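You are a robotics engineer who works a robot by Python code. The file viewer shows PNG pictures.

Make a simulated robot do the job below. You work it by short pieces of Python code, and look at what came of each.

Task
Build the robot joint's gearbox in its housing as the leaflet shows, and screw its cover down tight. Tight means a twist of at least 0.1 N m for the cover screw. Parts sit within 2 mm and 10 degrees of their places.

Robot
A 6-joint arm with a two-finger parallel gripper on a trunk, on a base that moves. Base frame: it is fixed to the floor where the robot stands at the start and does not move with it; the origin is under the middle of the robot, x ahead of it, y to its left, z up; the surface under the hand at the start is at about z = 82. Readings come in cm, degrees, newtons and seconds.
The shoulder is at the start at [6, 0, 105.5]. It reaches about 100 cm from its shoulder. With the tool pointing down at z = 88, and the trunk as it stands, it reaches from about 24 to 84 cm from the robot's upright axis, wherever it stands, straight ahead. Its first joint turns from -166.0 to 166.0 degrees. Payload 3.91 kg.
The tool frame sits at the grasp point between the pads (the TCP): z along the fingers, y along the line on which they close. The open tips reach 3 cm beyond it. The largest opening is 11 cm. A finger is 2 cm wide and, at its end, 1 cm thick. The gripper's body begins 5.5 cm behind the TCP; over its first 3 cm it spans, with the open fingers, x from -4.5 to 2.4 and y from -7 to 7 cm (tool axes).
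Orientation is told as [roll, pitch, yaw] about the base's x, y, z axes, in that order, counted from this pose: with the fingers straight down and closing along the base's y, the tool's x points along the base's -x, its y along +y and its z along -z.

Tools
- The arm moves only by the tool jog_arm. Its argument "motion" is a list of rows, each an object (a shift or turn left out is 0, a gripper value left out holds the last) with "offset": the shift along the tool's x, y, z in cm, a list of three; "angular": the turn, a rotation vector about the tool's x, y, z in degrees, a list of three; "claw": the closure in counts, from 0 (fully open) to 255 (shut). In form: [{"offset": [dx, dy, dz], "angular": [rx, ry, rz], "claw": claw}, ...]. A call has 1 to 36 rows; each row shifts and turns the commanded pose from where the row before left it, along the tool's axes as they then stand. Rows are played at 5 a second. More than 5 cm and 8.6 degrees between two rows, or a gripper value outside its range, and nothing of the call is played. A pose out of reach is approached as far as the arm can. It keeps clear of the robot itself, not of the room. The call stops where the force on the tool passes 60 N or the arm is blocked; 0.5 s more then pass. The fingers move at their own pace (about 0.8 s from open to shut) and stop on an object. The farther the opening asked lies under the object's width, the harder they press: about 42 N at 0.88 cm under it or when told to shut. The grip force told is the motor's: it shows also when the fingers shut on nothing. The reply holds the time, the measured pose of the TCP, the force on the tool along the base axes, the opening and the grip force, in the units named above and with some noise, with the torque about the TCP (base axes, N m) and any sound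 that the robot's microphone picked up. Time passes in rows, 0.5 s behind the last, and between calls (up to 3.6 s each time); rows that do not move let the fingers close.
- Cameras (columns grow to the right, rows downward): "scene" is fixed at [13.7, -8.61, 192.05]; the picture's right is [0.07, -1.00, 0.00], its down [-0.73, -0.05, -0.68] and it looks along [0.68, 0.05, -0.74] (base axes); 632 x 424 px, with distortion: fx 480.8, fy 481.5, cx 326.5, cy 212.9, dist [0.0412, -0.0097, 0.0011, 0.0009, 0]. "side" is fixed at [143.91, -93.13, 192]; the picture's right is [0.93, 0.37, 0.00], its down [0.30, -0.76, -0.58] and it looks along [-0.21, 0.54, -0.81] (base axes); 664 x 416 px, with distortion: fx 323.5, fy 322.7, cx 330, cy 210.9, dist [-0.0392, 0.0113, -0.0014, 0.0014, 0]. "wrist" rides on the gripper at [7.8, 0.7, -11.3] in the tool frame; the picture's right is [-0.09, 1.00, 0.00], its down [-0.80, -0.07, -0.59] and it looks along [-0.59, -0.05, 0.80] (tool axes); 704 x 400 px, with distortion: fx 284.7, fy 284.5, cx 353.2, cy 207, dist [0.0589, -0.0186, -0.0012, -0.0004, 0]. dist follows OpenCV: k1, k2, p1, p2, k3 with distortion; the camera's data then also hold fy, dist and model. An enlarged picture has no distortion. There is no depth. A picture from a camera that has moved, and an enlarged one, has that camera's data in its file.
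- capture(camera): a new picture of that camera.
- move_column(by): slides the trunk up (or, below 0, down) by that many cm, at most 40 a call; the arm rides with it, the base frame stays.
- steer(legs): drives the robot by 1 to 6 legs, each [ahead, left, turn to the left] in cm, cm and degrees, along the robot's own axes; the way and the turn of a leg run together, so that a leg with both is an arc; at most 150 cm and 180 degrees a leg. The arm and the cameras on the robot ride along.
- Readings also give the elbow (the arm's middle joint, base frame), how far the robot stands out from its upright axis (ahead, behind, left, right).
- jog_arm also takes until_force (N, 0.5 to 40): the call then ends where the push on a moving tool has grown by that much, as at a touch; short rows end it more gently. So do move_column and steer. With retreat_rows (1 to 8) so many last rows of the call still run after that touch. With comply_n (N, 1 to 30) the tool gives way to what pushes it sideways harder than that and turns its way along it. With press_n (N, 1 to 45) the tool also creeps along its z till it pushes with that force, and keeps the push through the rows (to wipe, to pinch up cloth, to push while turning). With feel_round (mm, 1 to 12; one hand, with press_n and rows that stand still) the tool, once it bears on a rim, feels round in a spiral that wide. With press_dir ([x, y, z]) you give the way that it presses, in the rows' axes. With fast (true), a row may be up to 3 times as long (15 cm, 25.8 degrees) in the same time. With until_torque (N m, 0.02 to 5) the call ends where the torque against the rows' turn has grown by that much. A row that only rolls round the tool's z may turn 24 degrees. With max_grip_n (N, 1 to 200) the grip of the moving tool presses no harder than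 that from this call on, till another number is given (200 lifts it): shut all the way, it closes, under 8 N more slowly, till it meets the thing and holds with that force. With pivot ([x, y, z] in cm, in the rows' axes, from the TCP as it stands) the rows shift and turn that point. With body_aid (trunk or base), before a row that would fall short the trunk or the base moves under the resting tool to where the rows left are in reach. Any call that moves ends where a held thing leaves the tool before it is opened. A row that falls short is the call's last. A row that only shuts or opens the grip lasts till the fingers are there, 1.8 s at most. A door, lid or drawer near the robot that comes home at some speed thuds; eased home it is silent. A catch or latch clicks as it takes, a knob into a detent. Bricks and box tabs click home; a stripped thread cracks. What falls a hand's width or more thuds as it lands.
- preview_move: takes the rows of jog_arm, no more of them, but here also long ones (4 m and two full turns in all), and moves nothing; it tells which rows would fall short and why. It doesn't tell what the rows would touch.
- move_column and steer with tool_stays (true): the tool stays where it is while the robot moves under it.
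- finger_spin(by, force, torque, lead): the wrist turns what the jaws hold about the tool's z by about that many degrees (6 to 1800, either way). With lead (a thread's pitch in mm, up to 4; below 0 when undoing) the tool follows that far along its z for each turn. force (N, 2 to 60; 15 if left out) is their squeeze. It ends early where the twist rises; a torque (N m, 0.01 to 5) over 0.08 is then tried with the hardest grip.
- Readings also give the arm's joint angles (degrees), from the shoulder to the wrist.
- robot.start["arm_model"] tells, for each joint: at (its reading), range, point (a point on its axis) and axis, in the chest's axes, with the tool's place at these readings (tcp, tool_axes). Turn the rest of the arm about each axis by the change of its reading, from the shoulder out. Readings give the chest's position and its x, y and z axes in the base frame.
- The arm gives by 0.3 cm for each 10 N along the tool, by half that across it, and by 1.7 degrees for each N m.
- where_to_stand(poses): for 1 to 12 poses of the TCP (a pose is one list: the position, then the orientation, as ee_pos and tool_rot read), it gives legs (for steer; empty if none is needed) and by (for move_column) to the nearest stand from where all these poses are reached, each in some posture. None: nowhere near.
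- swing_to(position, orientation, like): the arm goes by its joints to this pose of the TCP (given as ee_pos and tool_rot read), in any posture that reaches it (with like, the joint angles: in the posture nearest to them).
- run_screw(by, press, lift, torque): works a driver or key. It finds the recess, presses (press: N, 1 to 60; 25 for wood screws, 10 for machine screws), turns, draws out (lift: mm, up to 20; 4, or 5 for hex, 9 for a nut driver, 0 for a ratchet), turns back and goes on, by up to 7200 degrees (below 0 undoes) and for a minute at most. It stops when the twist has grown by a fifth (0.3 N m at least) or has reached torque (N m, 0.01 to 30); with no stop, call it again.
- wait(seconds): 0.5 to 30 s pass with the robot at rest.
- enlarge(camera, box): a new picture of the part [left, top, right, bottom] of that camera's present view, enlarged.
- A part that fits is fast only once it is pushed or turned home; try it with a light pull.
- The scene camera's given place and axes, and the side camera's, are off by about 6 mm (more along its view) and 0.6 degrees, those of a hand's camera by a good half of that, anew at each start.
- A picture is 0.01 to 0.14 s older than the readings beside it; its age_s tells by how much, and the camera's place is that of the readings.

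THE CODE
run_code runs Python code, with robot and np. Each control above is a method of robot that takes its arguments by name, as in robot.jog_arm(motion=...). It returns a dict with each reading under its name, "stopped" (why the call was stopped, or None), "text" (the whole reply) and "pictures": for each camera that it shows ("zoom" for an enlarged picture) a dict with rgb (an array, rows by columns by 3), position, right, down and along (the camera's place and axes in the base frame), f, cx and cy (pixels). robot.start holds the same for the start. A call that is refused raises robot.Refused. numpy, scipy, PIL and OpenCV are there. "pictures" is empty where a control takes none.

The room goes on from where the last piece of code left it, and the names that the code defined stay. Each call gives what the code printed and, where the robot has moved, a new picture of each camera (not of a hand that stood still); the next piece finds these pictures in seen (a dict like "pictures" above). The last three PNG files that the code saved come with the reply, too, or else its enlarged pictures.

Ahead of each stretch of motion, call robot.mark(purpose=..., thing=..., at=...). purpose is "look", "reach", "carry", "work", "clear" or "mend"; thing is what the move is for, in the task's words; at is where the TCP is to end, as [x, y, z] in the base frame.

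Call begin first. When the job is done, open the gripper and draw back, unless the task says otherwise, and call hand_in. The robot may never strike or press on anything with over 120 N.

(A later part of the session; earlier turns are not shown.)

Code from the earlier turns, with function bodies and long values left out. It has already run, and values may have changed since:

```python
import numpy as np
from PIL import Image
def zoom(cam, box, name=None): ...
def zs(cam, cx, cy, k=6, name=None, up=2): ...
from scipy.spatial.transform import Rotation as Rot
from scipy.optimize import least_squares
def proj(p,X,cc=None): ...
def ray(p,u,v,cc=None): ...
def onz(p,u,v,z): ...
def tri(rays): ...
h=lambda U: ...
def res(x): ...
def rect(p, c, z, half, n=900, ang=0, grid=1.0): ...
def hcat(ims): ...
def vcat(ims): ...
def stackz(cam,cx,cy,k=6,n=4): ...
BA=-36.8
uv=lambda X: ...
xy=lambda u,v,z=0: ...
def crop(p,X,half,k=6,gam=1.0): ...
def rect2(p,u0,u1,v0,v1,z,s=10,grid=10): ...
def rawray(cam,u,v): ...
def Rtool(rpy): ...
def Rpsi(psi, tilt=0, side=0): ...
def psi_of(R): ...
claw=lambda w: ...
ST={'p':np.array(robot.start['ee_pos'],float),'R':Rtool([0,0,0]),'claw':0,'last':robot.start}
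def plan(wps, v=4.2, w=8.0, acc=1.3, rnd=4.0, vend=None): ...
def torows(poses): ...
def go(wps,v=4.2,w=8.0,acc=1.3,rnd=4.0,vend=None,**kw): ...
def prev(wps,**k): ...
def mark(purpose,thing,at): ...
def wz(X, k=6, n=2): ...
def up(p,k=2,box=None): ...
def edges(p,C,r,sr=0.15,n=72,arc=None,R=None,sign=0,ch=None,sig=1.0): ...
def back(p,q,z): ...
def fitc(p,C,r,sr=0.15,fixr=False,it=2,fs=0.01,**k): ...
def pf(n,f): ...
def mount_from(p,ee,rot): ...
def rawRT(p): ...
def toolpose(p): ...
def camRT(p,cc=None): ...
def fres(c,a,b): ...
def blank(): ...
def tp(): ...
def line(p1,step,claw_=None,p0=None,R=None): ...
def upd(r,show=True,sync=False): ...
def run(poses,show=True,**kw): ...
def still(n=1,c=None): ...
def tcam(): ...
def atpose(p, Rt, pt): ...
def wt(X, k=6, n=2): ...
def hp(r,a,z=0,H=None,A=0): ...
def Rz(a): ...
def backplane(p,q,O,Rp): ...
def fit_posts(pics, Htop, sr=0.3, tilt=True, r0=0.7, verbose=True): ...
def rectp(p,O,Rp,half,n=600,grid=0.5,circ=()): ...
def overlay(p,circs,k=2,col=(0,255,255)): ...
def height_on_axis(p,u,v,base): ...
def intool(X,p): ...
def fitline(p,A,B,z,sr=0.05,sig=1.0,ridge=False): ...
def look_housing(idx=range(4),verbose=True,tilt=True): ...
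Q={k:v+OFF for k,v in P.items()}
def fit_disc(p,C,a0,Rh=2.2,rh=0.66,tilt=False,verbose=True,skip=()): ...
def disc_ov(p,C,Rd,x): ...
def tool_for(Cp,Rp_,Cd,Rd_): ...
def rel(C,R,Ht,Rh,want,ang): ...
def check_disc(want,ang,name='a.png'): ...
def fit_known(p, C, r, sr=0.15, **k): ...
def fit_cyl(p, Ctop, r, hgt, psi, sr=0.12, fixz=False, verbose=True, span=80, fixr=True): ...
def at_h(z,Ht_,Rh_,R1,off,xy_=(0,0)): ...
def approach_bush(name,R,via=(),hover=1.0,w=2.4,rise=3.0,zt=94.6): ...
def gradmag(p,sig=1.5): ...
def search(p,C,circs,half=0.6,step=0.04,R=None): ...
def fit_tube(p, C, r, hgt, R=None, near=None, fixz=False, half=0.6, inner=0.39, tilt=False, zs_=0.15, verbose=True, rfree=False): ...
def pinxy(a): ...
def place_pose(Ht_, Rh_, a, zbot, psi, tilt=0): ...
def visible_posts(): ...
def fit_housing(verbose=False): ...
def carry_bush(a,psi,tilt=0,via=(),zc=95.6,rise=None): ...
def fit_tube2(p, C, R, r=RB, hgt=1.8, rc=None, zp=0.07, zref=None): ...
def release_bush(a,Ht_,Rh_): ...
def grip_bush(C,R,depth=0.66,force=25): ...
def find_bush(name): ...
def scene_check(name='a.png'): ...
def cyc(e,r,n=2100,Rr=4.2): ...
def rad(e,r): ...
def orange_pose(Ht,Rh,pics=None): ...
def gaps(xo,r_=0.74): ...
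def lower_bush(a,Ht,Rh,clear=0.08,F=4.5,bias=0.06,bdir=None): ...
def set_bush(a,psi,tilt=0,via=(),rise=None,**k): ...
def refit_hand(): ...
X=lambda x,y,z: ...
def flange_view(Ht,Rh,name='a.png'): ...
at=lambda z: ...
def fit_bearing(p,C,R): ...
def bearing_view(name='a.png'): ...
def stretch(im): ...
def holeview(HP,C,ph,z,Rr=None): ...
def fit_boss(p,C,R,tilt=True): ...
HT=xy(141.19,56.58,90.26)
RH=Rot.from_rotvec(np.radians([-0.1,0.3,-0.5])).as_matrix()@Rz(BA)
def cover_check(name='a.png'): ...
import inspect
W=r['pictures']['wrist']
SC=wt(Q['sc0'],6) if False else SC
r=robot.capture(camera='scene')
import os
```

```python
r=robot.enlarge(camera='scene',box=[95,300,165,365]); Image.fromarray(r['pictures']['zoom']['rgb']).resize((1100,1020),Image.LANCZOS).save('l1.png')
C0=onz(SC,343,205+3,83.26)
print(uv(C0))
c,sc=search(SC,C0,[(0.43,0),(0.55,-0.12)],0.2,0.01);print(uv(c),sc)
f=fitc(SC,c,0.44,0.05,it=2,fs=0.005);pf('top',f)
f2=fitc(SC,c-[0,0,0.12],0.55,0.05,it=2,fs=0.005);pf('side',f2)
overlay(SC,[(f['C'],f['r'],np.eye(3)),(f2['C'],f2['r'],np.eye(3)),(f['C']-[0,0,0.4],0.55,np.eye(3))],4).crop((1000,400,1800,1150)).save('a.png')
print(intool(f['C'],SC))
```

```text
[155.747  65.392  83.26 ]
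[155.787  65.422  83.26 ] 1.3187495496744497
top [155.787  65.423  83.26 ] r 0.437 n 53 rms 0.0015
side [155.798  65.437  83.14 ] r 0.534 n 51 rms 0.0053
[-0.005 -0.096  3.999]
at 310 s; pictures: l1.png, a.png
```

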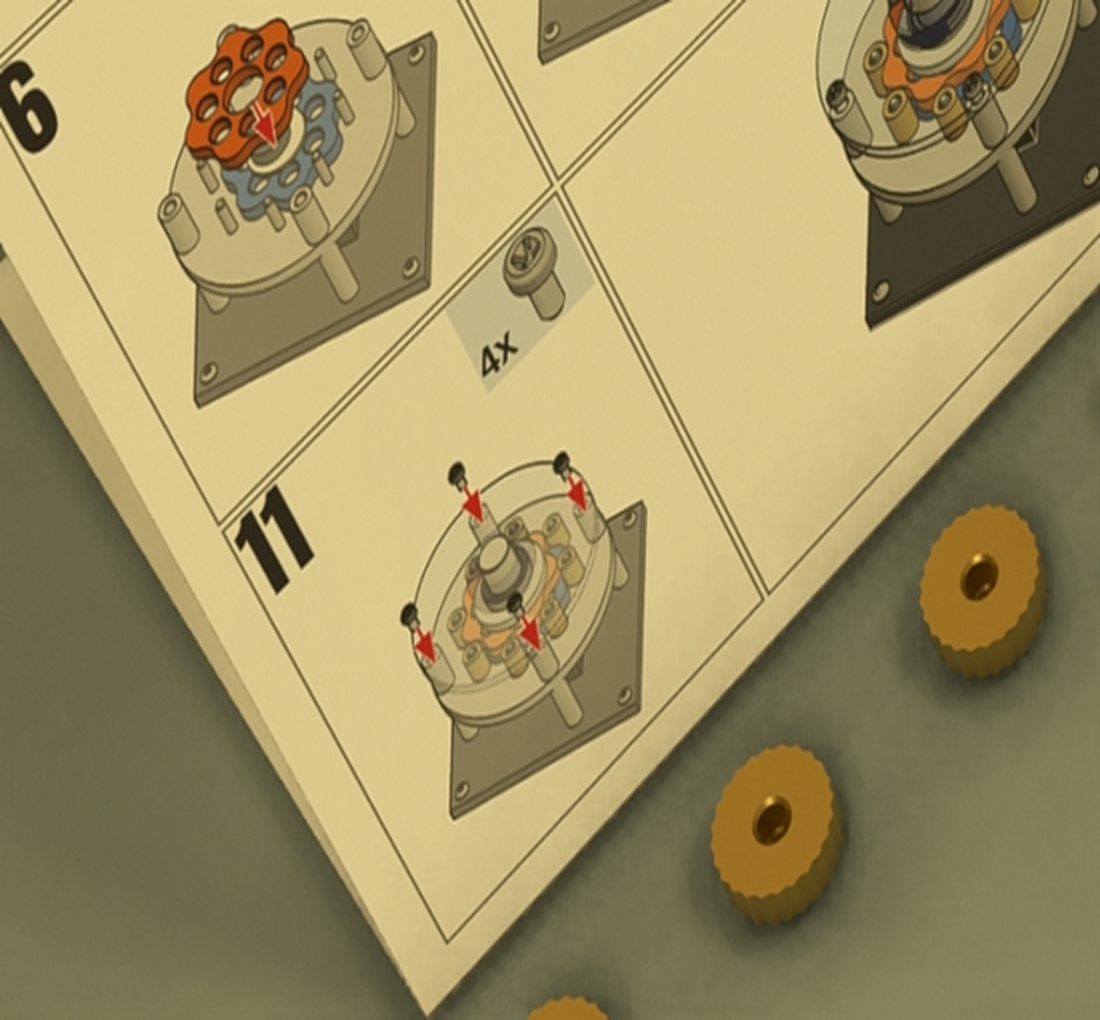

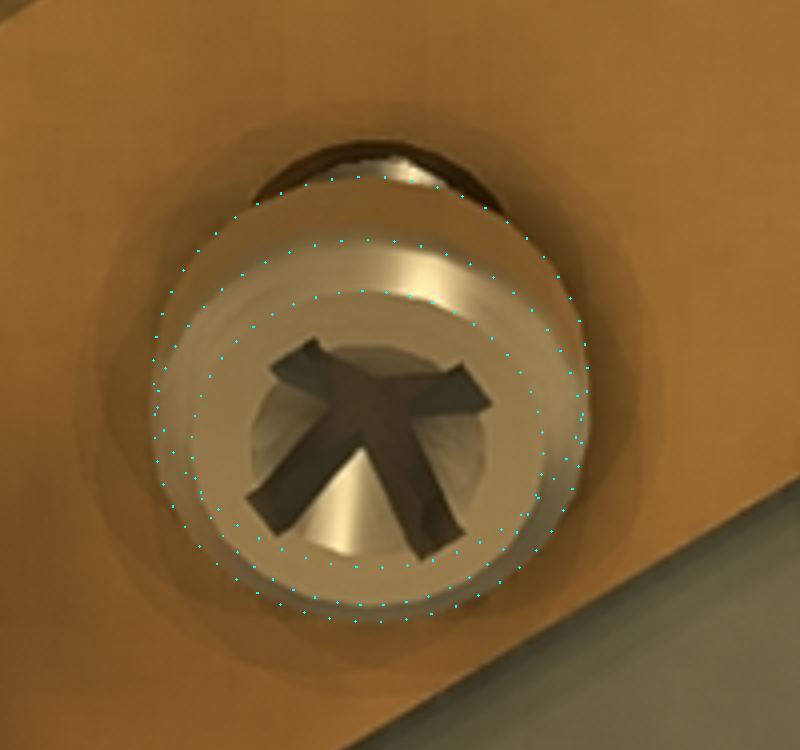

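```python
def fit_head(p,C,half=0.3,r=0.437):
    c,sc=search(p,C,[(r,0),(0.55,-0.4)],half,0.015)
    f=fitc(p,c,r,0.04,it=2,fs=0.004)
    return f
HP={};HF={}
for k in ['sc0','sc2','sc3']:
    HP[k]=wt(Q[k],6,3); C=Q[k].copy();C[2]=83.26
    HF[k]=fit_head(HP[k],C);pf(k,HF[k])
print(np.linalg.norm(HF['sc2']['C']-HF['sc0']['C']),np.linalg.norm(HF['sc3']['C']-HF['sc0']['C']),np.linalg.norm(HF['sc3']['C']-HF['sc2']['C']))
ims=[]
for k in HP:
    im=overlay(HP[k],[(HF[k]['C'],HF[k]['r'],np.eye(3)),(HF[k]['C']-[0,0,0.4],0.55,np.eye(3))],3);u,v=proj(HP[k],HF[k]['C'])[0]*3
    ims.append(np.array(im.crop((int(u)-260,int(v)-300,int(u)+260,int(v)+240))))
Image.fromarray(np.hstack(ims)).save('a.png')
print(uv(HP['sc0']['position']))
```

```text
sc0 [155.786  65.422  83.26 ] r 0.437 n 52 rms 0.0016
sc2 [161.843  65.357  83.26 ] r 0.437 n 59 rms 0.0018
sc3 [164.871  65.33   83.26 ] r 0.437 n 58 rms 0.0032
6.0569901725571595 9.085419796460231 3.028432876406762
[151.18   59.035  98.579]
at 310 s; pictures: a.png
```

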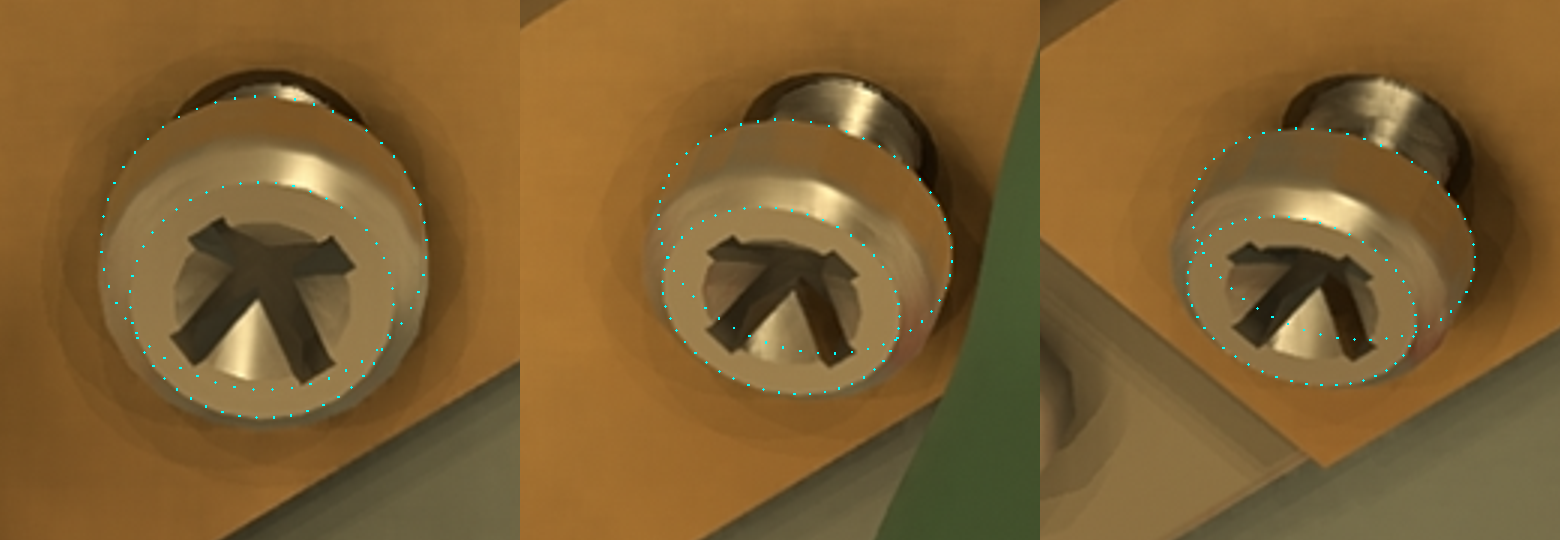

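```python
p=SC
for (u,v) in [(413,358),(946,316)]:
    print(intool(onz(p,(u+0.5)/2-0.5,(v+0.5)/2-0.5,ST['p'][2]-3),p))
for z in [83.26,83.33,83.40]:
    q=proj(HP['sc0'],HF['sc0']['C'])[0];X=onz(HP['sc0'],q[0],q[1],z);print(z,uv(X),intool(X,HP['sc0']))
print(uv(HT),Rot.from_matrix(RH@Rz(-BA)).as_rotvec(degrees=True))
for i in range(4): print(i,uv(HT+RH@Rz(22.5+90*i)@[6.2,0,0]))
```

```text
[ 0.966 -1.228  3.   ]
[0.972 1.218 3.   ]
83.26 [155.786  65.422  83.26 ] [-0.005 -0.096  3.999]
83.33 [155.764  65.393  83.33 ] [ 0.032 -0.091  3.929]
83.4 [155.741  65.364  83.4  ] [ 0.069 -0.086  3.859]
[141.19  56.58  90.26] [-0.1  0.3 -0.5]
0 [146.938  58.902  90.231]
1 [138.867  62.328  90.241]
2 [135.442  54.258  90.289]
3 [143.513  50.832  90.279]
at 310 s; pictures: none, as the robot has not moved
```

```python
q=proj(HP['sc0'],HF['sc0']['C'])[0];X=onz(HP['sc0'],q[0],q[1],83.35)
pg=X+[0,0,3-0.38]
mark('reach','cover screw',pg)
ps=line(pg,0.35)
ps=[(p,R,claw(w)) for (p,R,c),w in zip(ps,np.linspace(1.8,1.6,len(ps)))]
r=run(ps+[(pg,ST['R'],claw(1.6))],until_force=5)
G0=wt(pg-[0,0,2.62],6,3);f=fit_head(G0,pg-[0,0,2.62]);pf('head',f);print(intool(f['C'],G0))
up(G0,2).save('a.png')
```

```text
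t 311.1 uvz [155.816  65.662  86.1  ] psi 60.5 cmd-meas [-0.06 -0.28 -0.13] [-0.03  0.32 -0.5 ] F [0.0, 0.2, 0.3] T [-0.01, -0.03, -0.02] w 1.69 gf 0.0 J [-11.4, 72.0, 0.0, 37.5, 0.0, 70.0, -13.0]
head [155.905  65.426  83.35 ] r 0.436 n 69 rms 0.0018
[-0.11  -0.107  2.62 ]
at 311 s; pictures: scene, wrist, side, a.png
```

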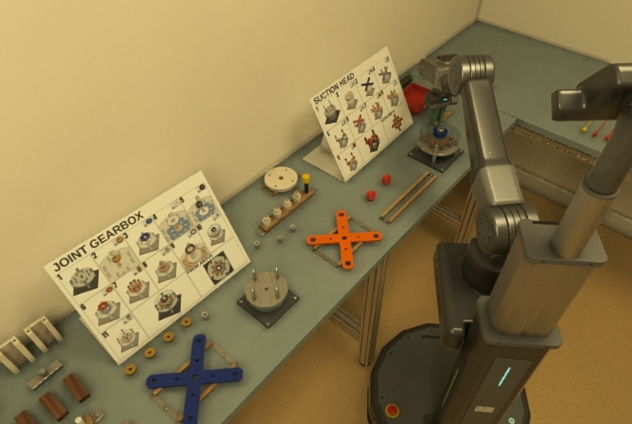

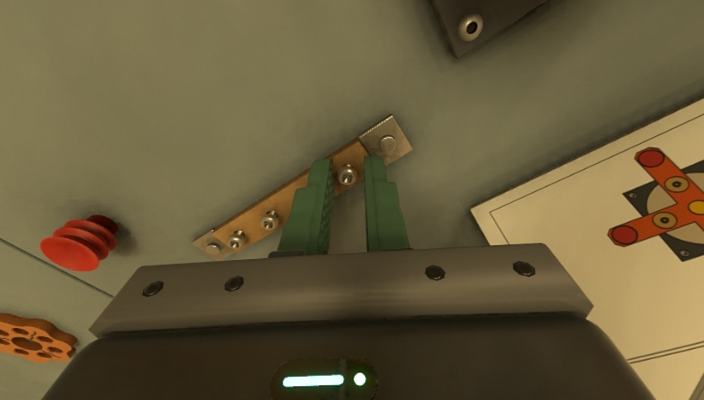

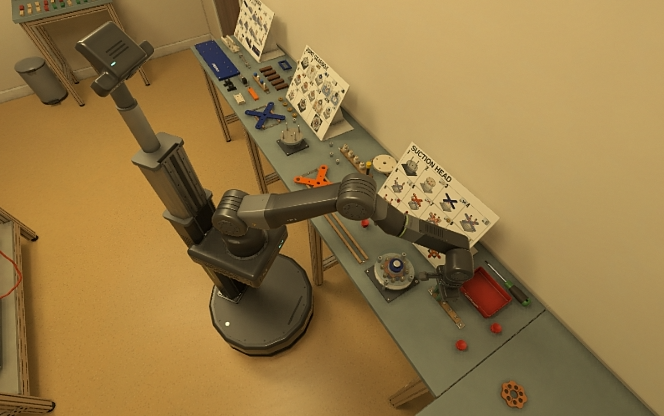

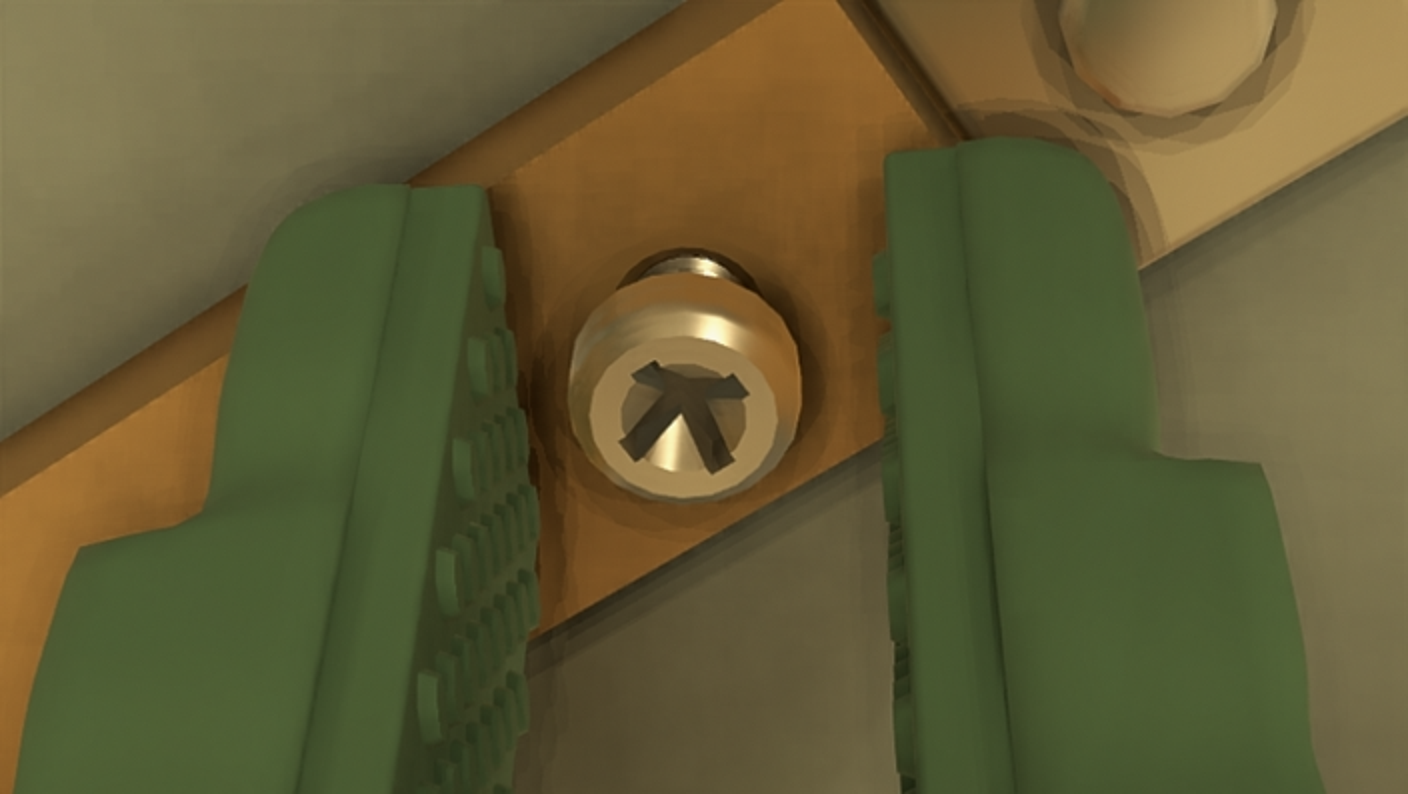

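```python
def rackfit(keys,z0=83.35):
    HP={};HF={}
    for k in keys:
        C=Q[k].copy();C[2]=z0;HP[k]=wt(C,6,3);HF[k]=fit_head(HP[k],C,0.39);pf(k,HF[k])
    a,b=keys[0],keys[-1];n=int(b[-1])-int(a[-1])
    s=np.linalg.norm(HF[a]['C']-HF[b]['C'])/abs(n);cam=HP[a]['position']
    X=cam+(HF[a]['C']-cam)*3.0/s
    print('spacing',s,'head',uv(X),intool(X,HP[a]),'r',HF[a]['r']*3/s)
    return X,HP,HF
X,HP,HF=rackfit(['sc0','sc1','sc2','sc3'])
blank()
```

```text
sc0 [155.903  65.424  83.35 ] r 0.435 n 69 rms 0.0021
sc1 [158.882  65.082  83.35 ] r 0.445 n 22 rms 0.0053
sc2 [161.914  65.347  83.35 ] r 0.433 n 57 rms 0.0022
sc3 [164.899  65.31   83.35 ] r 0.431 n 55 rms 0.0033
spacing 2.9989325562256384 head [155.905  65.426  83.345] [-0.11  -0.107  2.625] r 0.43519403814895014
at 311 s; pictures: z.png
```

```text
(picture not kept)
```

```python
pg=ST['p']+ST['R']@[-0.085,-0.08,0]
r=run([(pg,ST['R'],claw(1.4)),(pg,ST['R'],255),(pg,ST['R'],255)],max_grip_n=25)
G1=wt(pg-[0,0,2.62],6,3);f=fit_head(G1,pg-[0,0,2.62]);pf('head',f);print(intool(f['C'],G1))
up(G1,2).save('a.png')
```

```text
t 312.2 uvz [155.858  65.656  86.13 ] psi 60.5 cmd-meas [ 0.01 -0.24 -0.16] [ 0.01  0.22 -0.5 ] F [-0.2, -0.6, 0.8] T [-0.04, 0.03, 0.0] w 0.98 gf 23.3 J [-11.3, 72.1, 0.0, 37.1, -0.1, 70.4, -13.0]
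['mean force: [0.06, -0.09, -0.31]']
head [155.958  65.532  83.35 ] r 0.435 n 66 rms 0.0023
[-0.143 -0.02   2.62 ]
at 312 s; pictures: scene, wrist, side, a.png
```

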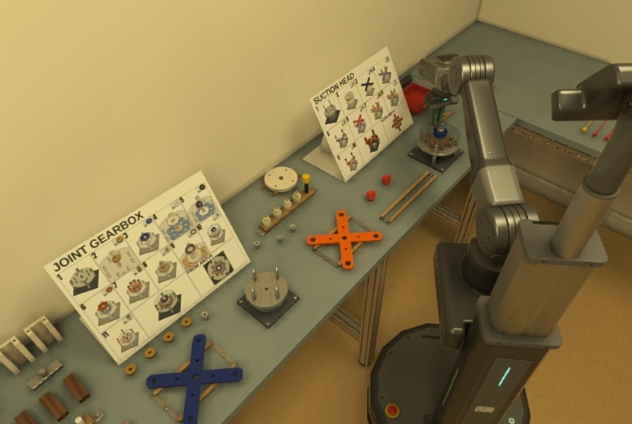

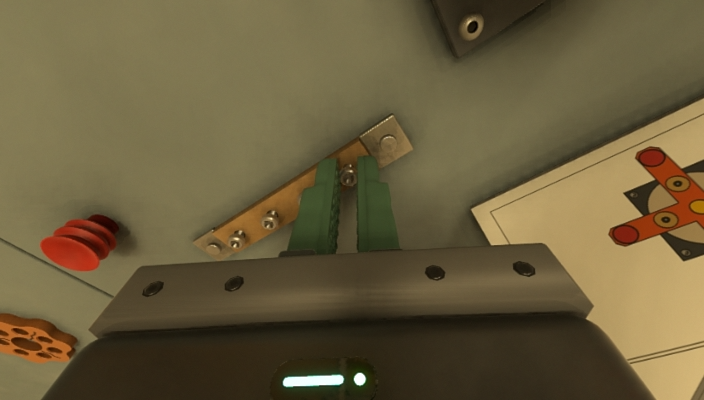

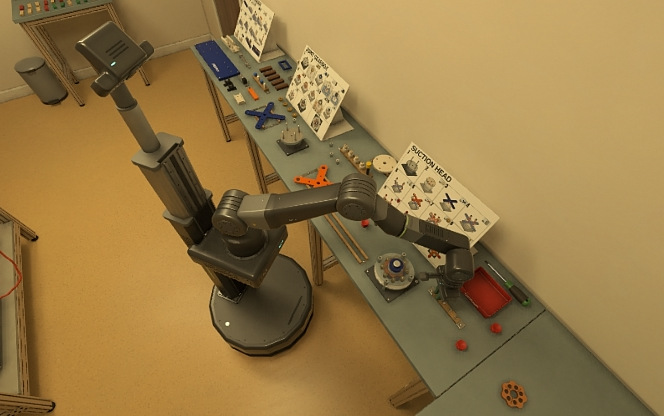

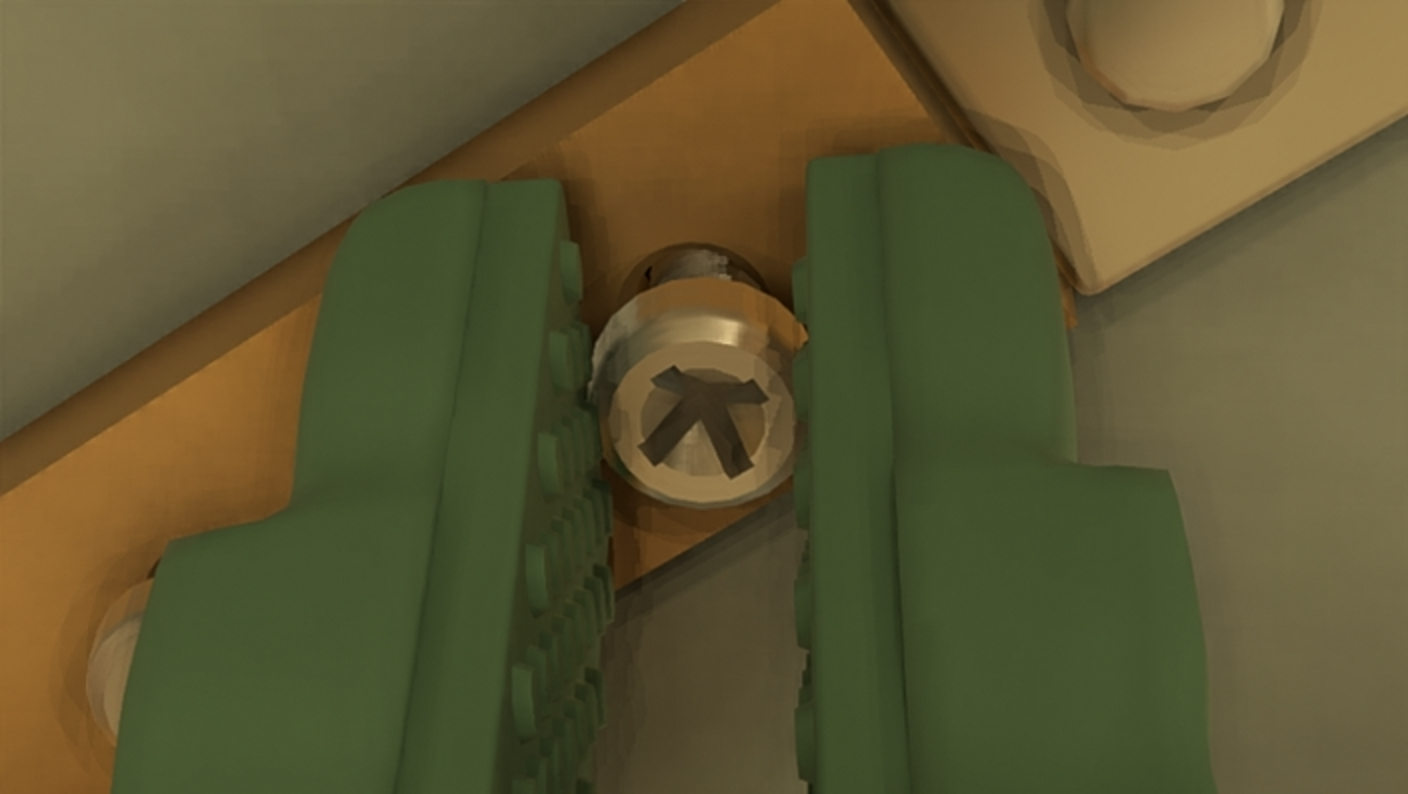

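```python
def postC(i,Ht=None,Rh=None):
    Ht=HT if Ht is None else Ht;Rh=RH if Rh is None else Rh
    return Ht+Rh@Rz(22.5+90*i)@[6.2,0,0]
p0=ST['p'].copy();R0=ST['R'].copy()
ph=postC(0)+[0,0,0.6+1.0+0.7+3]-R0@[-0.14,0,0]
mark('carry','cover screw',ph-[0,0,1.3])
ps=line(p0+[0,0,1.2],0.4)
r=run(ps,until_force=6)
if not r['stopped'] and r['width']>0.8:
    r=go([(np.r_[p0[:2],ph[2]+0.8],None,None),(ph,None,None)],v=3.2,rnd=5)
G2=wt(ST['p']-[0,0,3.3],6,3);up(G2,2).save('a.png')
```

```text
t 313.2 uvz [156.042  65.744  87.53 ] psi 60.5 cmd-meas [-0.17 -0.33 -0.36] [ 0.01  0.22 -0.5 ] F [0.3, 0.0, -0.9] T [0.05, -0.02, -0.04] w 0.98 gf 23.4 J [-11.3, 71.4, 0.0, 36.7, -0.1, 71.6, -13.0]
t 315.4 uvz [146.978  58.963  95.66 ] psi 60.5 cmd-meas [-0.11 -0.18 -0.13] [ 0.01  0.22 -0.5 ] F [-0.8, -0.9, 0.1] T [-0.03, -0.01, -0.01] w 0.98 gf 23.1 J [-13.2, 51.1, 0.0, 64.3, -0.1, 64.2, -11.2]
at 315 s; pictures: scene, wrist, side, a.png
```

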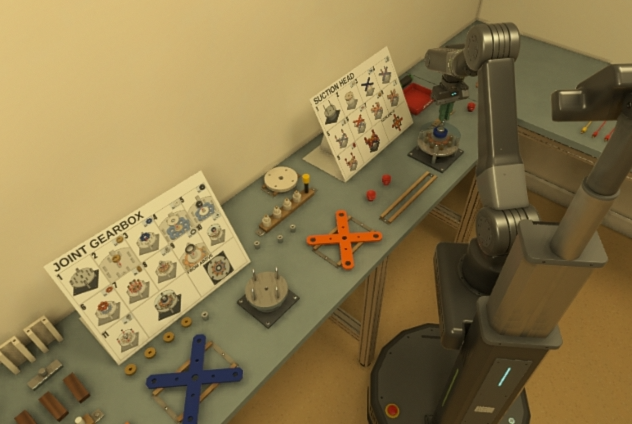

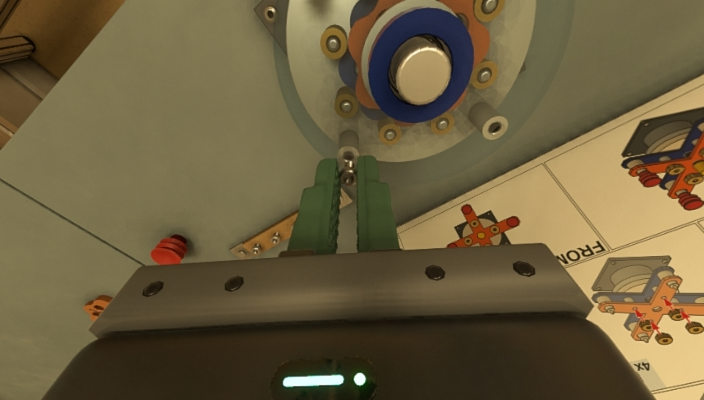

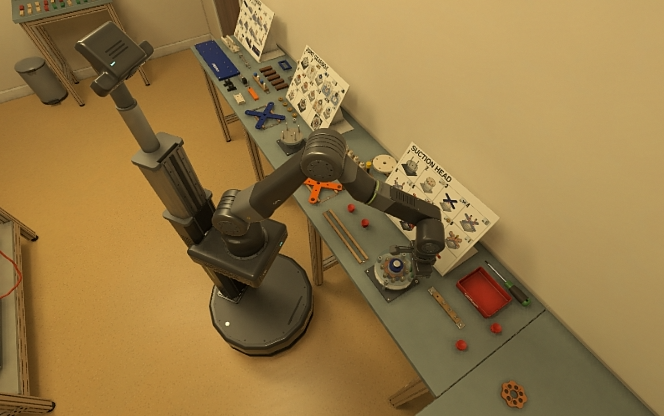

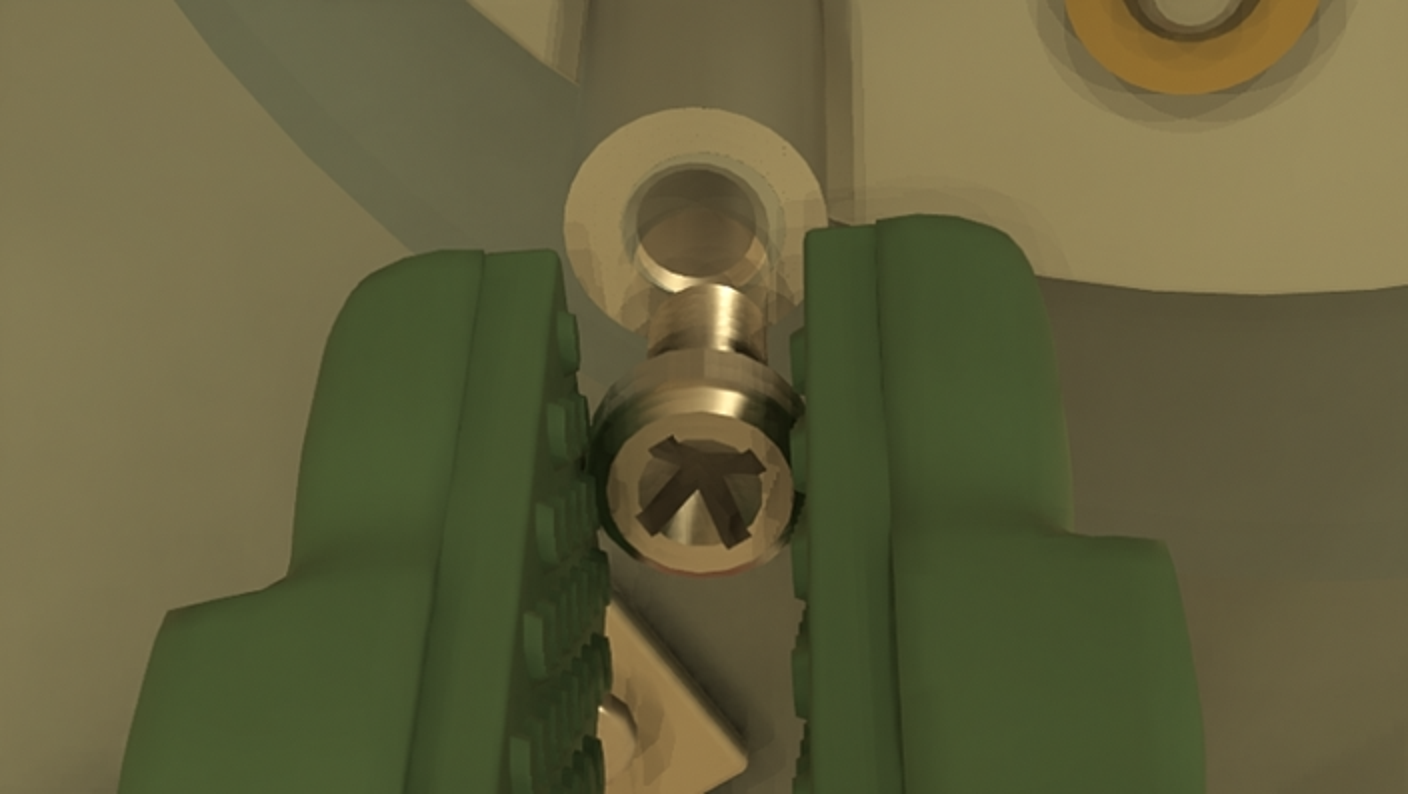

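```python
Ht,Rh=fit_housing()
def fit_screw(p,zt=2.62,x0=(0,0)):
    C=p['cp']+p['cR']@[x0[0],x0[1],zt]
    f=fit_head(p,C,0.3,0.435)
    q=edges(p,f['C'],f['r'],0.04,n=120)
    def rs(x):
        Rs=p['cR']@Rot.from_rotvec(np.radians([x[2],x[3],0])).as_matrix()
        c=p['cp']+p['cR']@[x[0],x[1],zt]
        Y=backplane(p,q,c,Rs);return np.r_[np.hypot(Y[:,0],Y[:,1])-x[4],x[2]*0.01]
    t=intool(f['C'],p)
    s=least_squares(rs,[t[0],t[1],0,0,0.435],loss='soft_l1',f_scale=0.003);s=least_squares(rs,s.x,loss='cauchy',f_scale=0.003);x=s.x
    print('screw in tool xy',x[:2],'tilt',x[2:4],'r',x[4],'med %.4f'%np.median(np.abs(s.fun)))
    return p['cp']+p['cR']@[x[0],x[1],zt],p['cR']@Rot.from_rotvec(np.radians([x[2],x[3],0])).as_matrix()
for nm,p in [('free',G0),('grip',G1),('now',G2)]:
    print(nm);Cs,Rs=fit_screw(p)
ax=Rs[:,2]
f=fitc(G2,postC(0,Ht,Rh),0.699,0.06,fixr=True,it=3,fs=0.005);pf('post',f);print('post in tool',intool(f['C'],G2))
overlay(G2,[(Cs,0.435,Rs),(Cs+ax*0.4,0.55,Rs),(Cs+ax*1.55,0.3,Rs),(f['C'],0.7,Rh),(f['C']+[0,0,0.6],0.44,Rh)],4).crop((1000,150,1800,1250)).save('a.png')
```

```text
housing [141.233  56.502  90.309] rot [ 0.137  0.396 -0.561] {0: 54, 1: 72} med 0.0008
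free
screw in tool xy [-0.11  -0.107] tilt [-0.262  0.422] r 0.43647549741595426 med 0.0012
grip
screw in tool xy [-0.143 -0.02 ] tilt [-0.525 -0.041] r 0.43486903116064957 med 0.0013
now
screw in tool xy [-0.14 -0.02] tilt [-0.778  0.386] r 0.43621361065213876 med 0.0012
post [146.985  58.82   90.264] r 0.699 n 50 rms 0.0035
post in tool [-0.091 -0.081  5.267]
at 315 s; pictures: a.png
```

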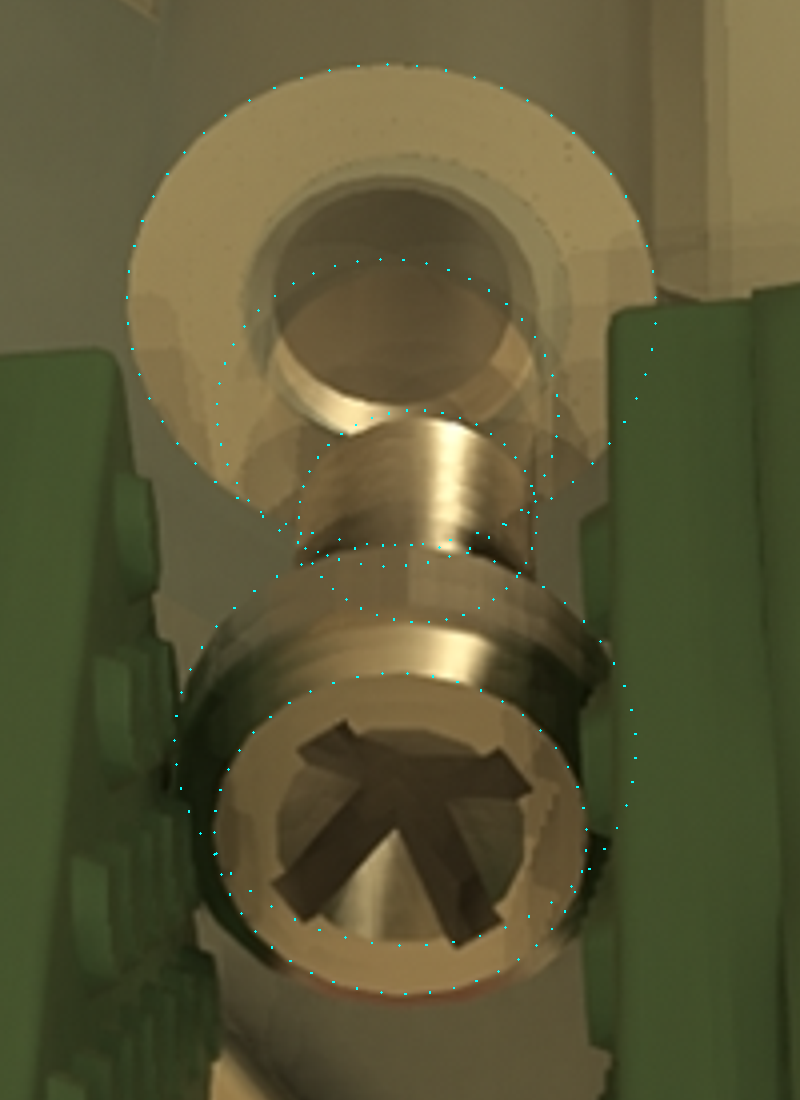

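```python
p0=ST['p'].copy();R0=ST['R']
pa=p0+R0@[0.04,-0.03,0.3]
ps=[(pa,R0,255)]+line(pa+R0@[0,0,1.2],0.12,p0=pa)
r=run(ps,until_force=4)
print('went',(ST['p']-p0)@R0)
Ht,Rh=fit_housing()
G3=wt(ST['p']-[0,0,3.3],6,3);Cs,Rs=fit_screw(G3);print('post in tool',intool(postC(0,Ht,Rh),G3));up(G3,2).save('a.png')
```

```text
t 317.9 uvz [147.098  58.753  94.5  ] psi 60.5 cmd-meas [-0.22 -0.02  0.  ] [-0.08  0.18 -0.5 ] F [0.3, 1.7, -0.2] T [0.03, -0.02, 0.08] w 0.98 gf 23.2 J [-13.1, 52.0, 0.0, 64.9, 0.0, 62.8, -11.3]
["stopped in row 10: the force on the tool changed by as much as was asked; the commanded pose now lies on the row's line, as far along as the tool got"]
went [ 0.04  -0.03   1.031]
housing [141.227  56.585  90.459] rot [ 0.017  0.056 -0.25 ] {1: 46} med 0.0007
screw in tool xy [-0.207 -0.015] tilt [-0.478  0.295] r 0.435684269145676 med 0.0016
post in tool [-0.219  0.022  4.047]
at 318 s; pictures: scene, wrist, side, a.png
```

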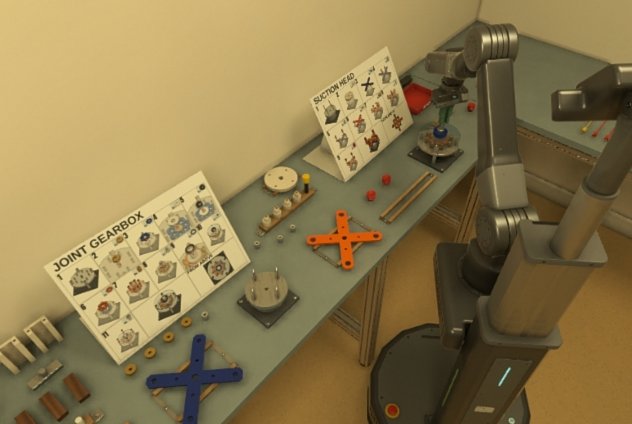

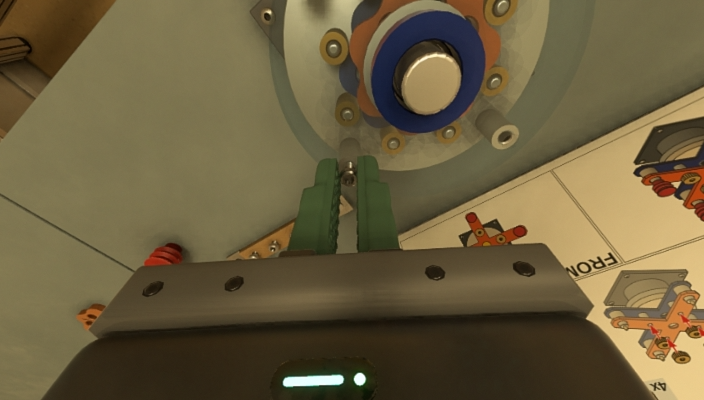

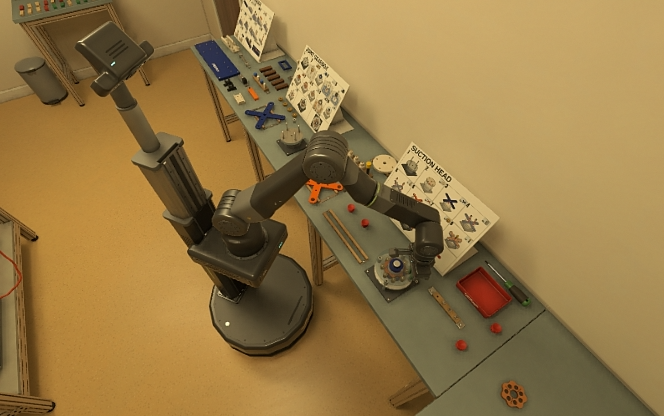

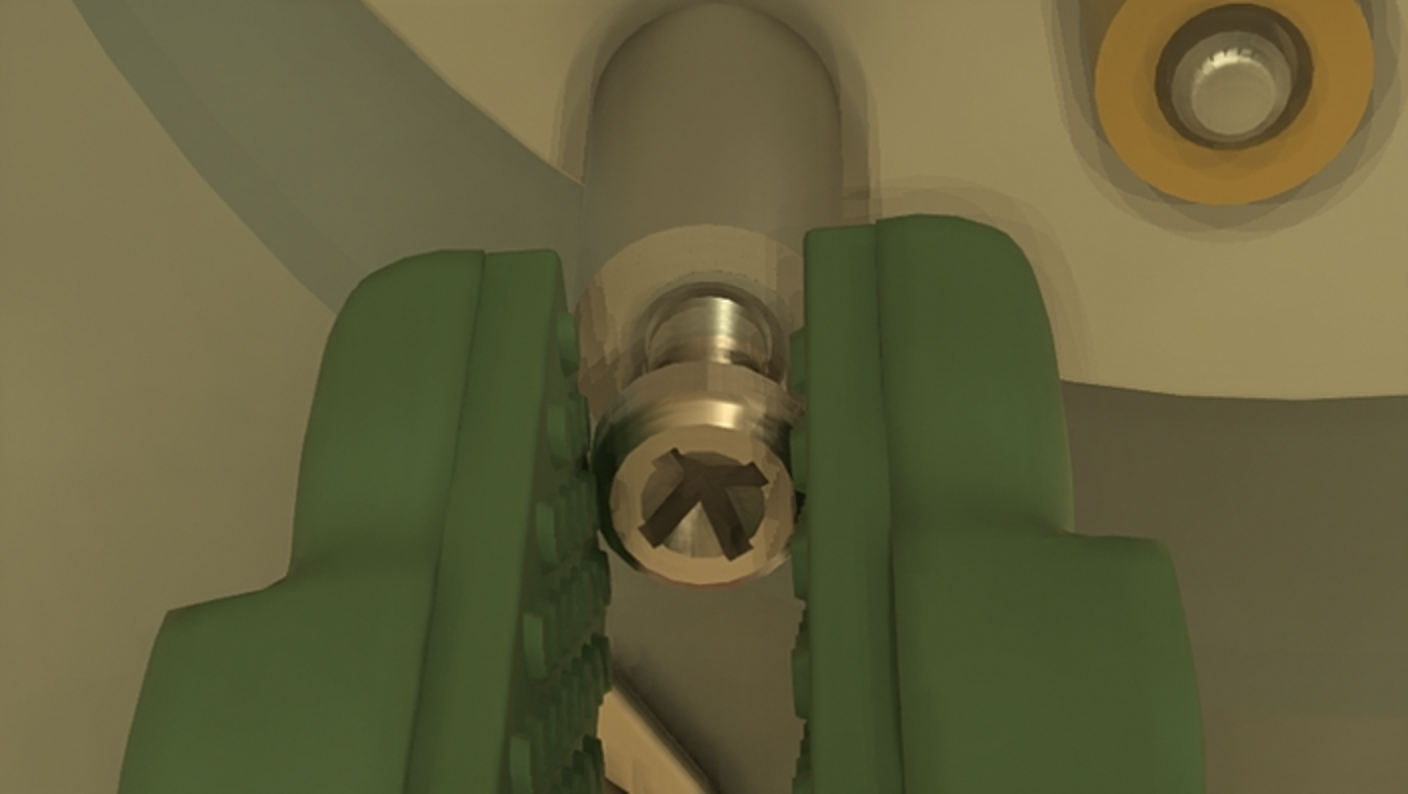

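```python
def post_fit(p,C,arc=None):
    best=None
    q=edges(p,C,0.699,0.07,n=120,arc=arc);X=back(p,q,C[2])
    f=lambda x:np.hypot(X[:,0]-x[0],X[:,1]-x[1])-0.699
    s=least_squares(f,C[:2],loss='soft_l1',f_scale=0.005);s=least_squares(f,s.x,loss='cauchy',f_scale=0.004)
    return np.r_[s.x,C[2]],int((np.abs(s.fun)<0.01).sum())
P1=wt(postC(1,Ht,Rh),6,3)
f1=fitc(P1,postC(1,Ht,Rh),0.699,0.06,fixr=True,it=3,fs=0.005);pf('p1',f1)
c0,n=post_fit(G3,postC(0,Ht,Rh),arc=(180,300));print(uv(c0),n,np.linalg.norm(c0-f1['C']),6.2*2**.5)
s=6.2*2**.5/np.linalg.norm(c0-f1['C']);cam=G3['position'];c0s=cam+(c0-cam)*s;print('post in tool',intool(c0s,G3))
for z in [2.45,2.5,2.55,2.62]:
    q=proj(G3,Cs)[0];print(z,intool(onz(G3,q[0],q[1],ST['p'][2]-z),G3))
overlay(G3,[(Cs,0.435,Rs),(c0,0.7,Rh),(c0,0.385,Rh)],4).crop((1000,350,1800,1250)).save('a.png')
```

```text
p1 [138.878  62.322  90.459] r 0.699 n 72 rms 0.0017
[146.962  58.87   90.453] 89 8.790531842753055 8.76812408671319
post in tool [-0.143 -0.005  4.008]
2.45 [-0.106 -0.003  2.45 ]
2.5 [-0.136 -0.006  2.5  ]
2.55 [-0.165 -0.01   2.55 ]
2.62 [-0.207 -0.015  2.62 ]
at 318 s; pictures: a.png
```

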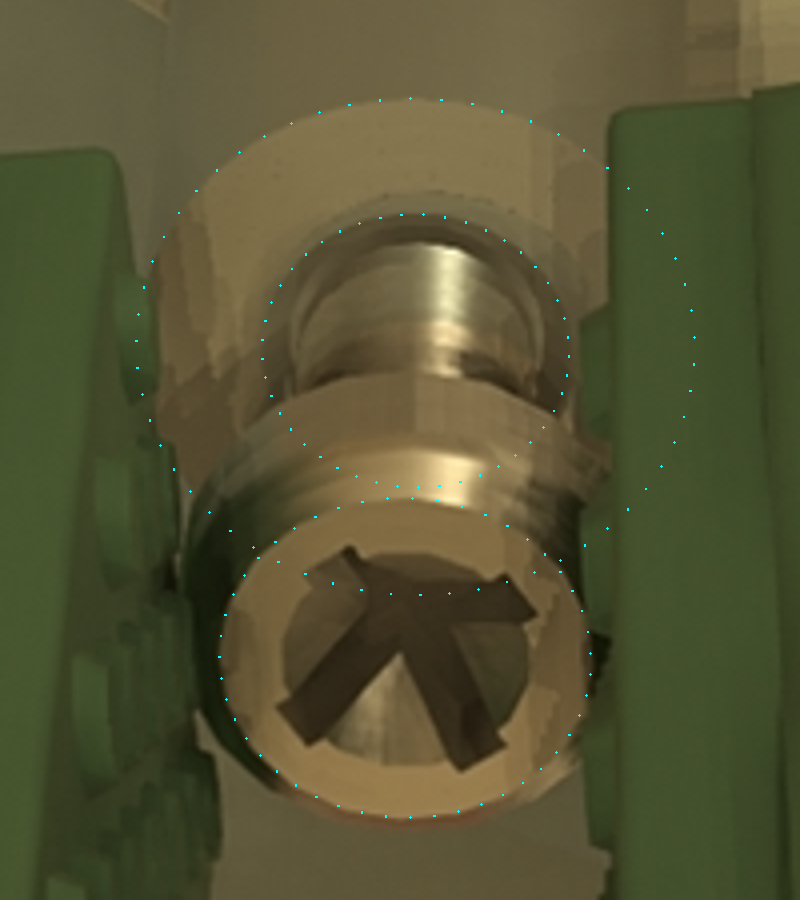

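```python
R0=ST['R'];pa=ST['p']+R0@[-0.14,0,0]
mark('work','cover screw',pa-[0,0,0.5])
r=run([(ST['p'].copy(),R0,claw(1.6)),(ST['p'].copy(),R0,claw(1.6)),(pa,R0,claw(1.6))])
def screw_state(i,j=None,arc=None,show=True):
    # post i under the hand: depth from the spacing to another visible post; head assumed coaxial
    global HT,RH
    G=wt(ST['p']-[0,0,3.2],6,3)
    vis=[k for k in visible_posts() if k!=i];fs={}
    for k in vis:
        p=wt(postC(k),6,2);c,sc=search(p,postC(k),[(0.7,0)],0.4)
        try:
            f=fitc(p,c,0.699,0.06,fixr=True,it=3,fs=0.005)
            if f['n']>40: fs[k]=f['C']
        except Exception: pass
    a=psi_of(ST['R'])+180
    best=None
    for dx in np.arange(-0.3,0.31,0.06):
        try:c0,n=post_fit(G,postC(i)+ST['R']@[dx,0,0],arc=(a-60,a+60))
        except Exception: continue
        if best is None or n>best[1]:best=(c0,n)
    c0,n=best;cam=G['position']
    ss=[np.linalg.norm(postC(k)-postC(i))/np.linalg.norm(c0-fs[k]) for k in fs]
    s=np.mean(ss) if ss else 1.0
    c=cam+(c0-cam)*s;t=intool(c,G)
    Cs,Rs=fit_screw(G,2.6,t[:2]);q=proj(G,Cs)[0]
    zz=np.linspace(1.8,3.4,161);hs=np.array([intool(onz(G,q[0],q[1],ST['p'][2]-z),G) for z in zz]);k=np.argmin(np.abs(hs[:,0]-t[0]))
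    print('post in tool',t.round(3),'n',n,'scales',np.round(ss,4),'head in tool',hs[k].round(3),'head above post %.2f'%(t[2]-hs[k][2]))
    if show: overlay(G,[(Cs,0.435,Rs),(c0,0.7,RH)],2).save('a.png')
    return t,hs[k],G
HT=HT+(c0s-postC(0))
t,h,G=screw_state(0)
```

```text
t 319.2 uvz [147.134  58.905  94.46 ] psi 60.3 cmd-meas [-0.19 -0.05  0.04] [-0.04  0.09 -0.3 ] F [0.1, -0.5, -0.7] T [0.0, 0.0, 0.05] w 1.58 gf 0.1 J [-13.2, 52.2, 0.0, 64.7, 0.0, 62.9, -11.3]
screw in tool xy [-0.173 -0.005] tilt [-0.304  0.676] r 0.43820832777352114 med 0.0014
post in tool [-0.091  0.007  3.958] n 120 scales [0.997] head in tool [-0.09   0.005  2.46 ] head above post 1.50
at 319 s; pictures: scene, wrist, side, a.png
```

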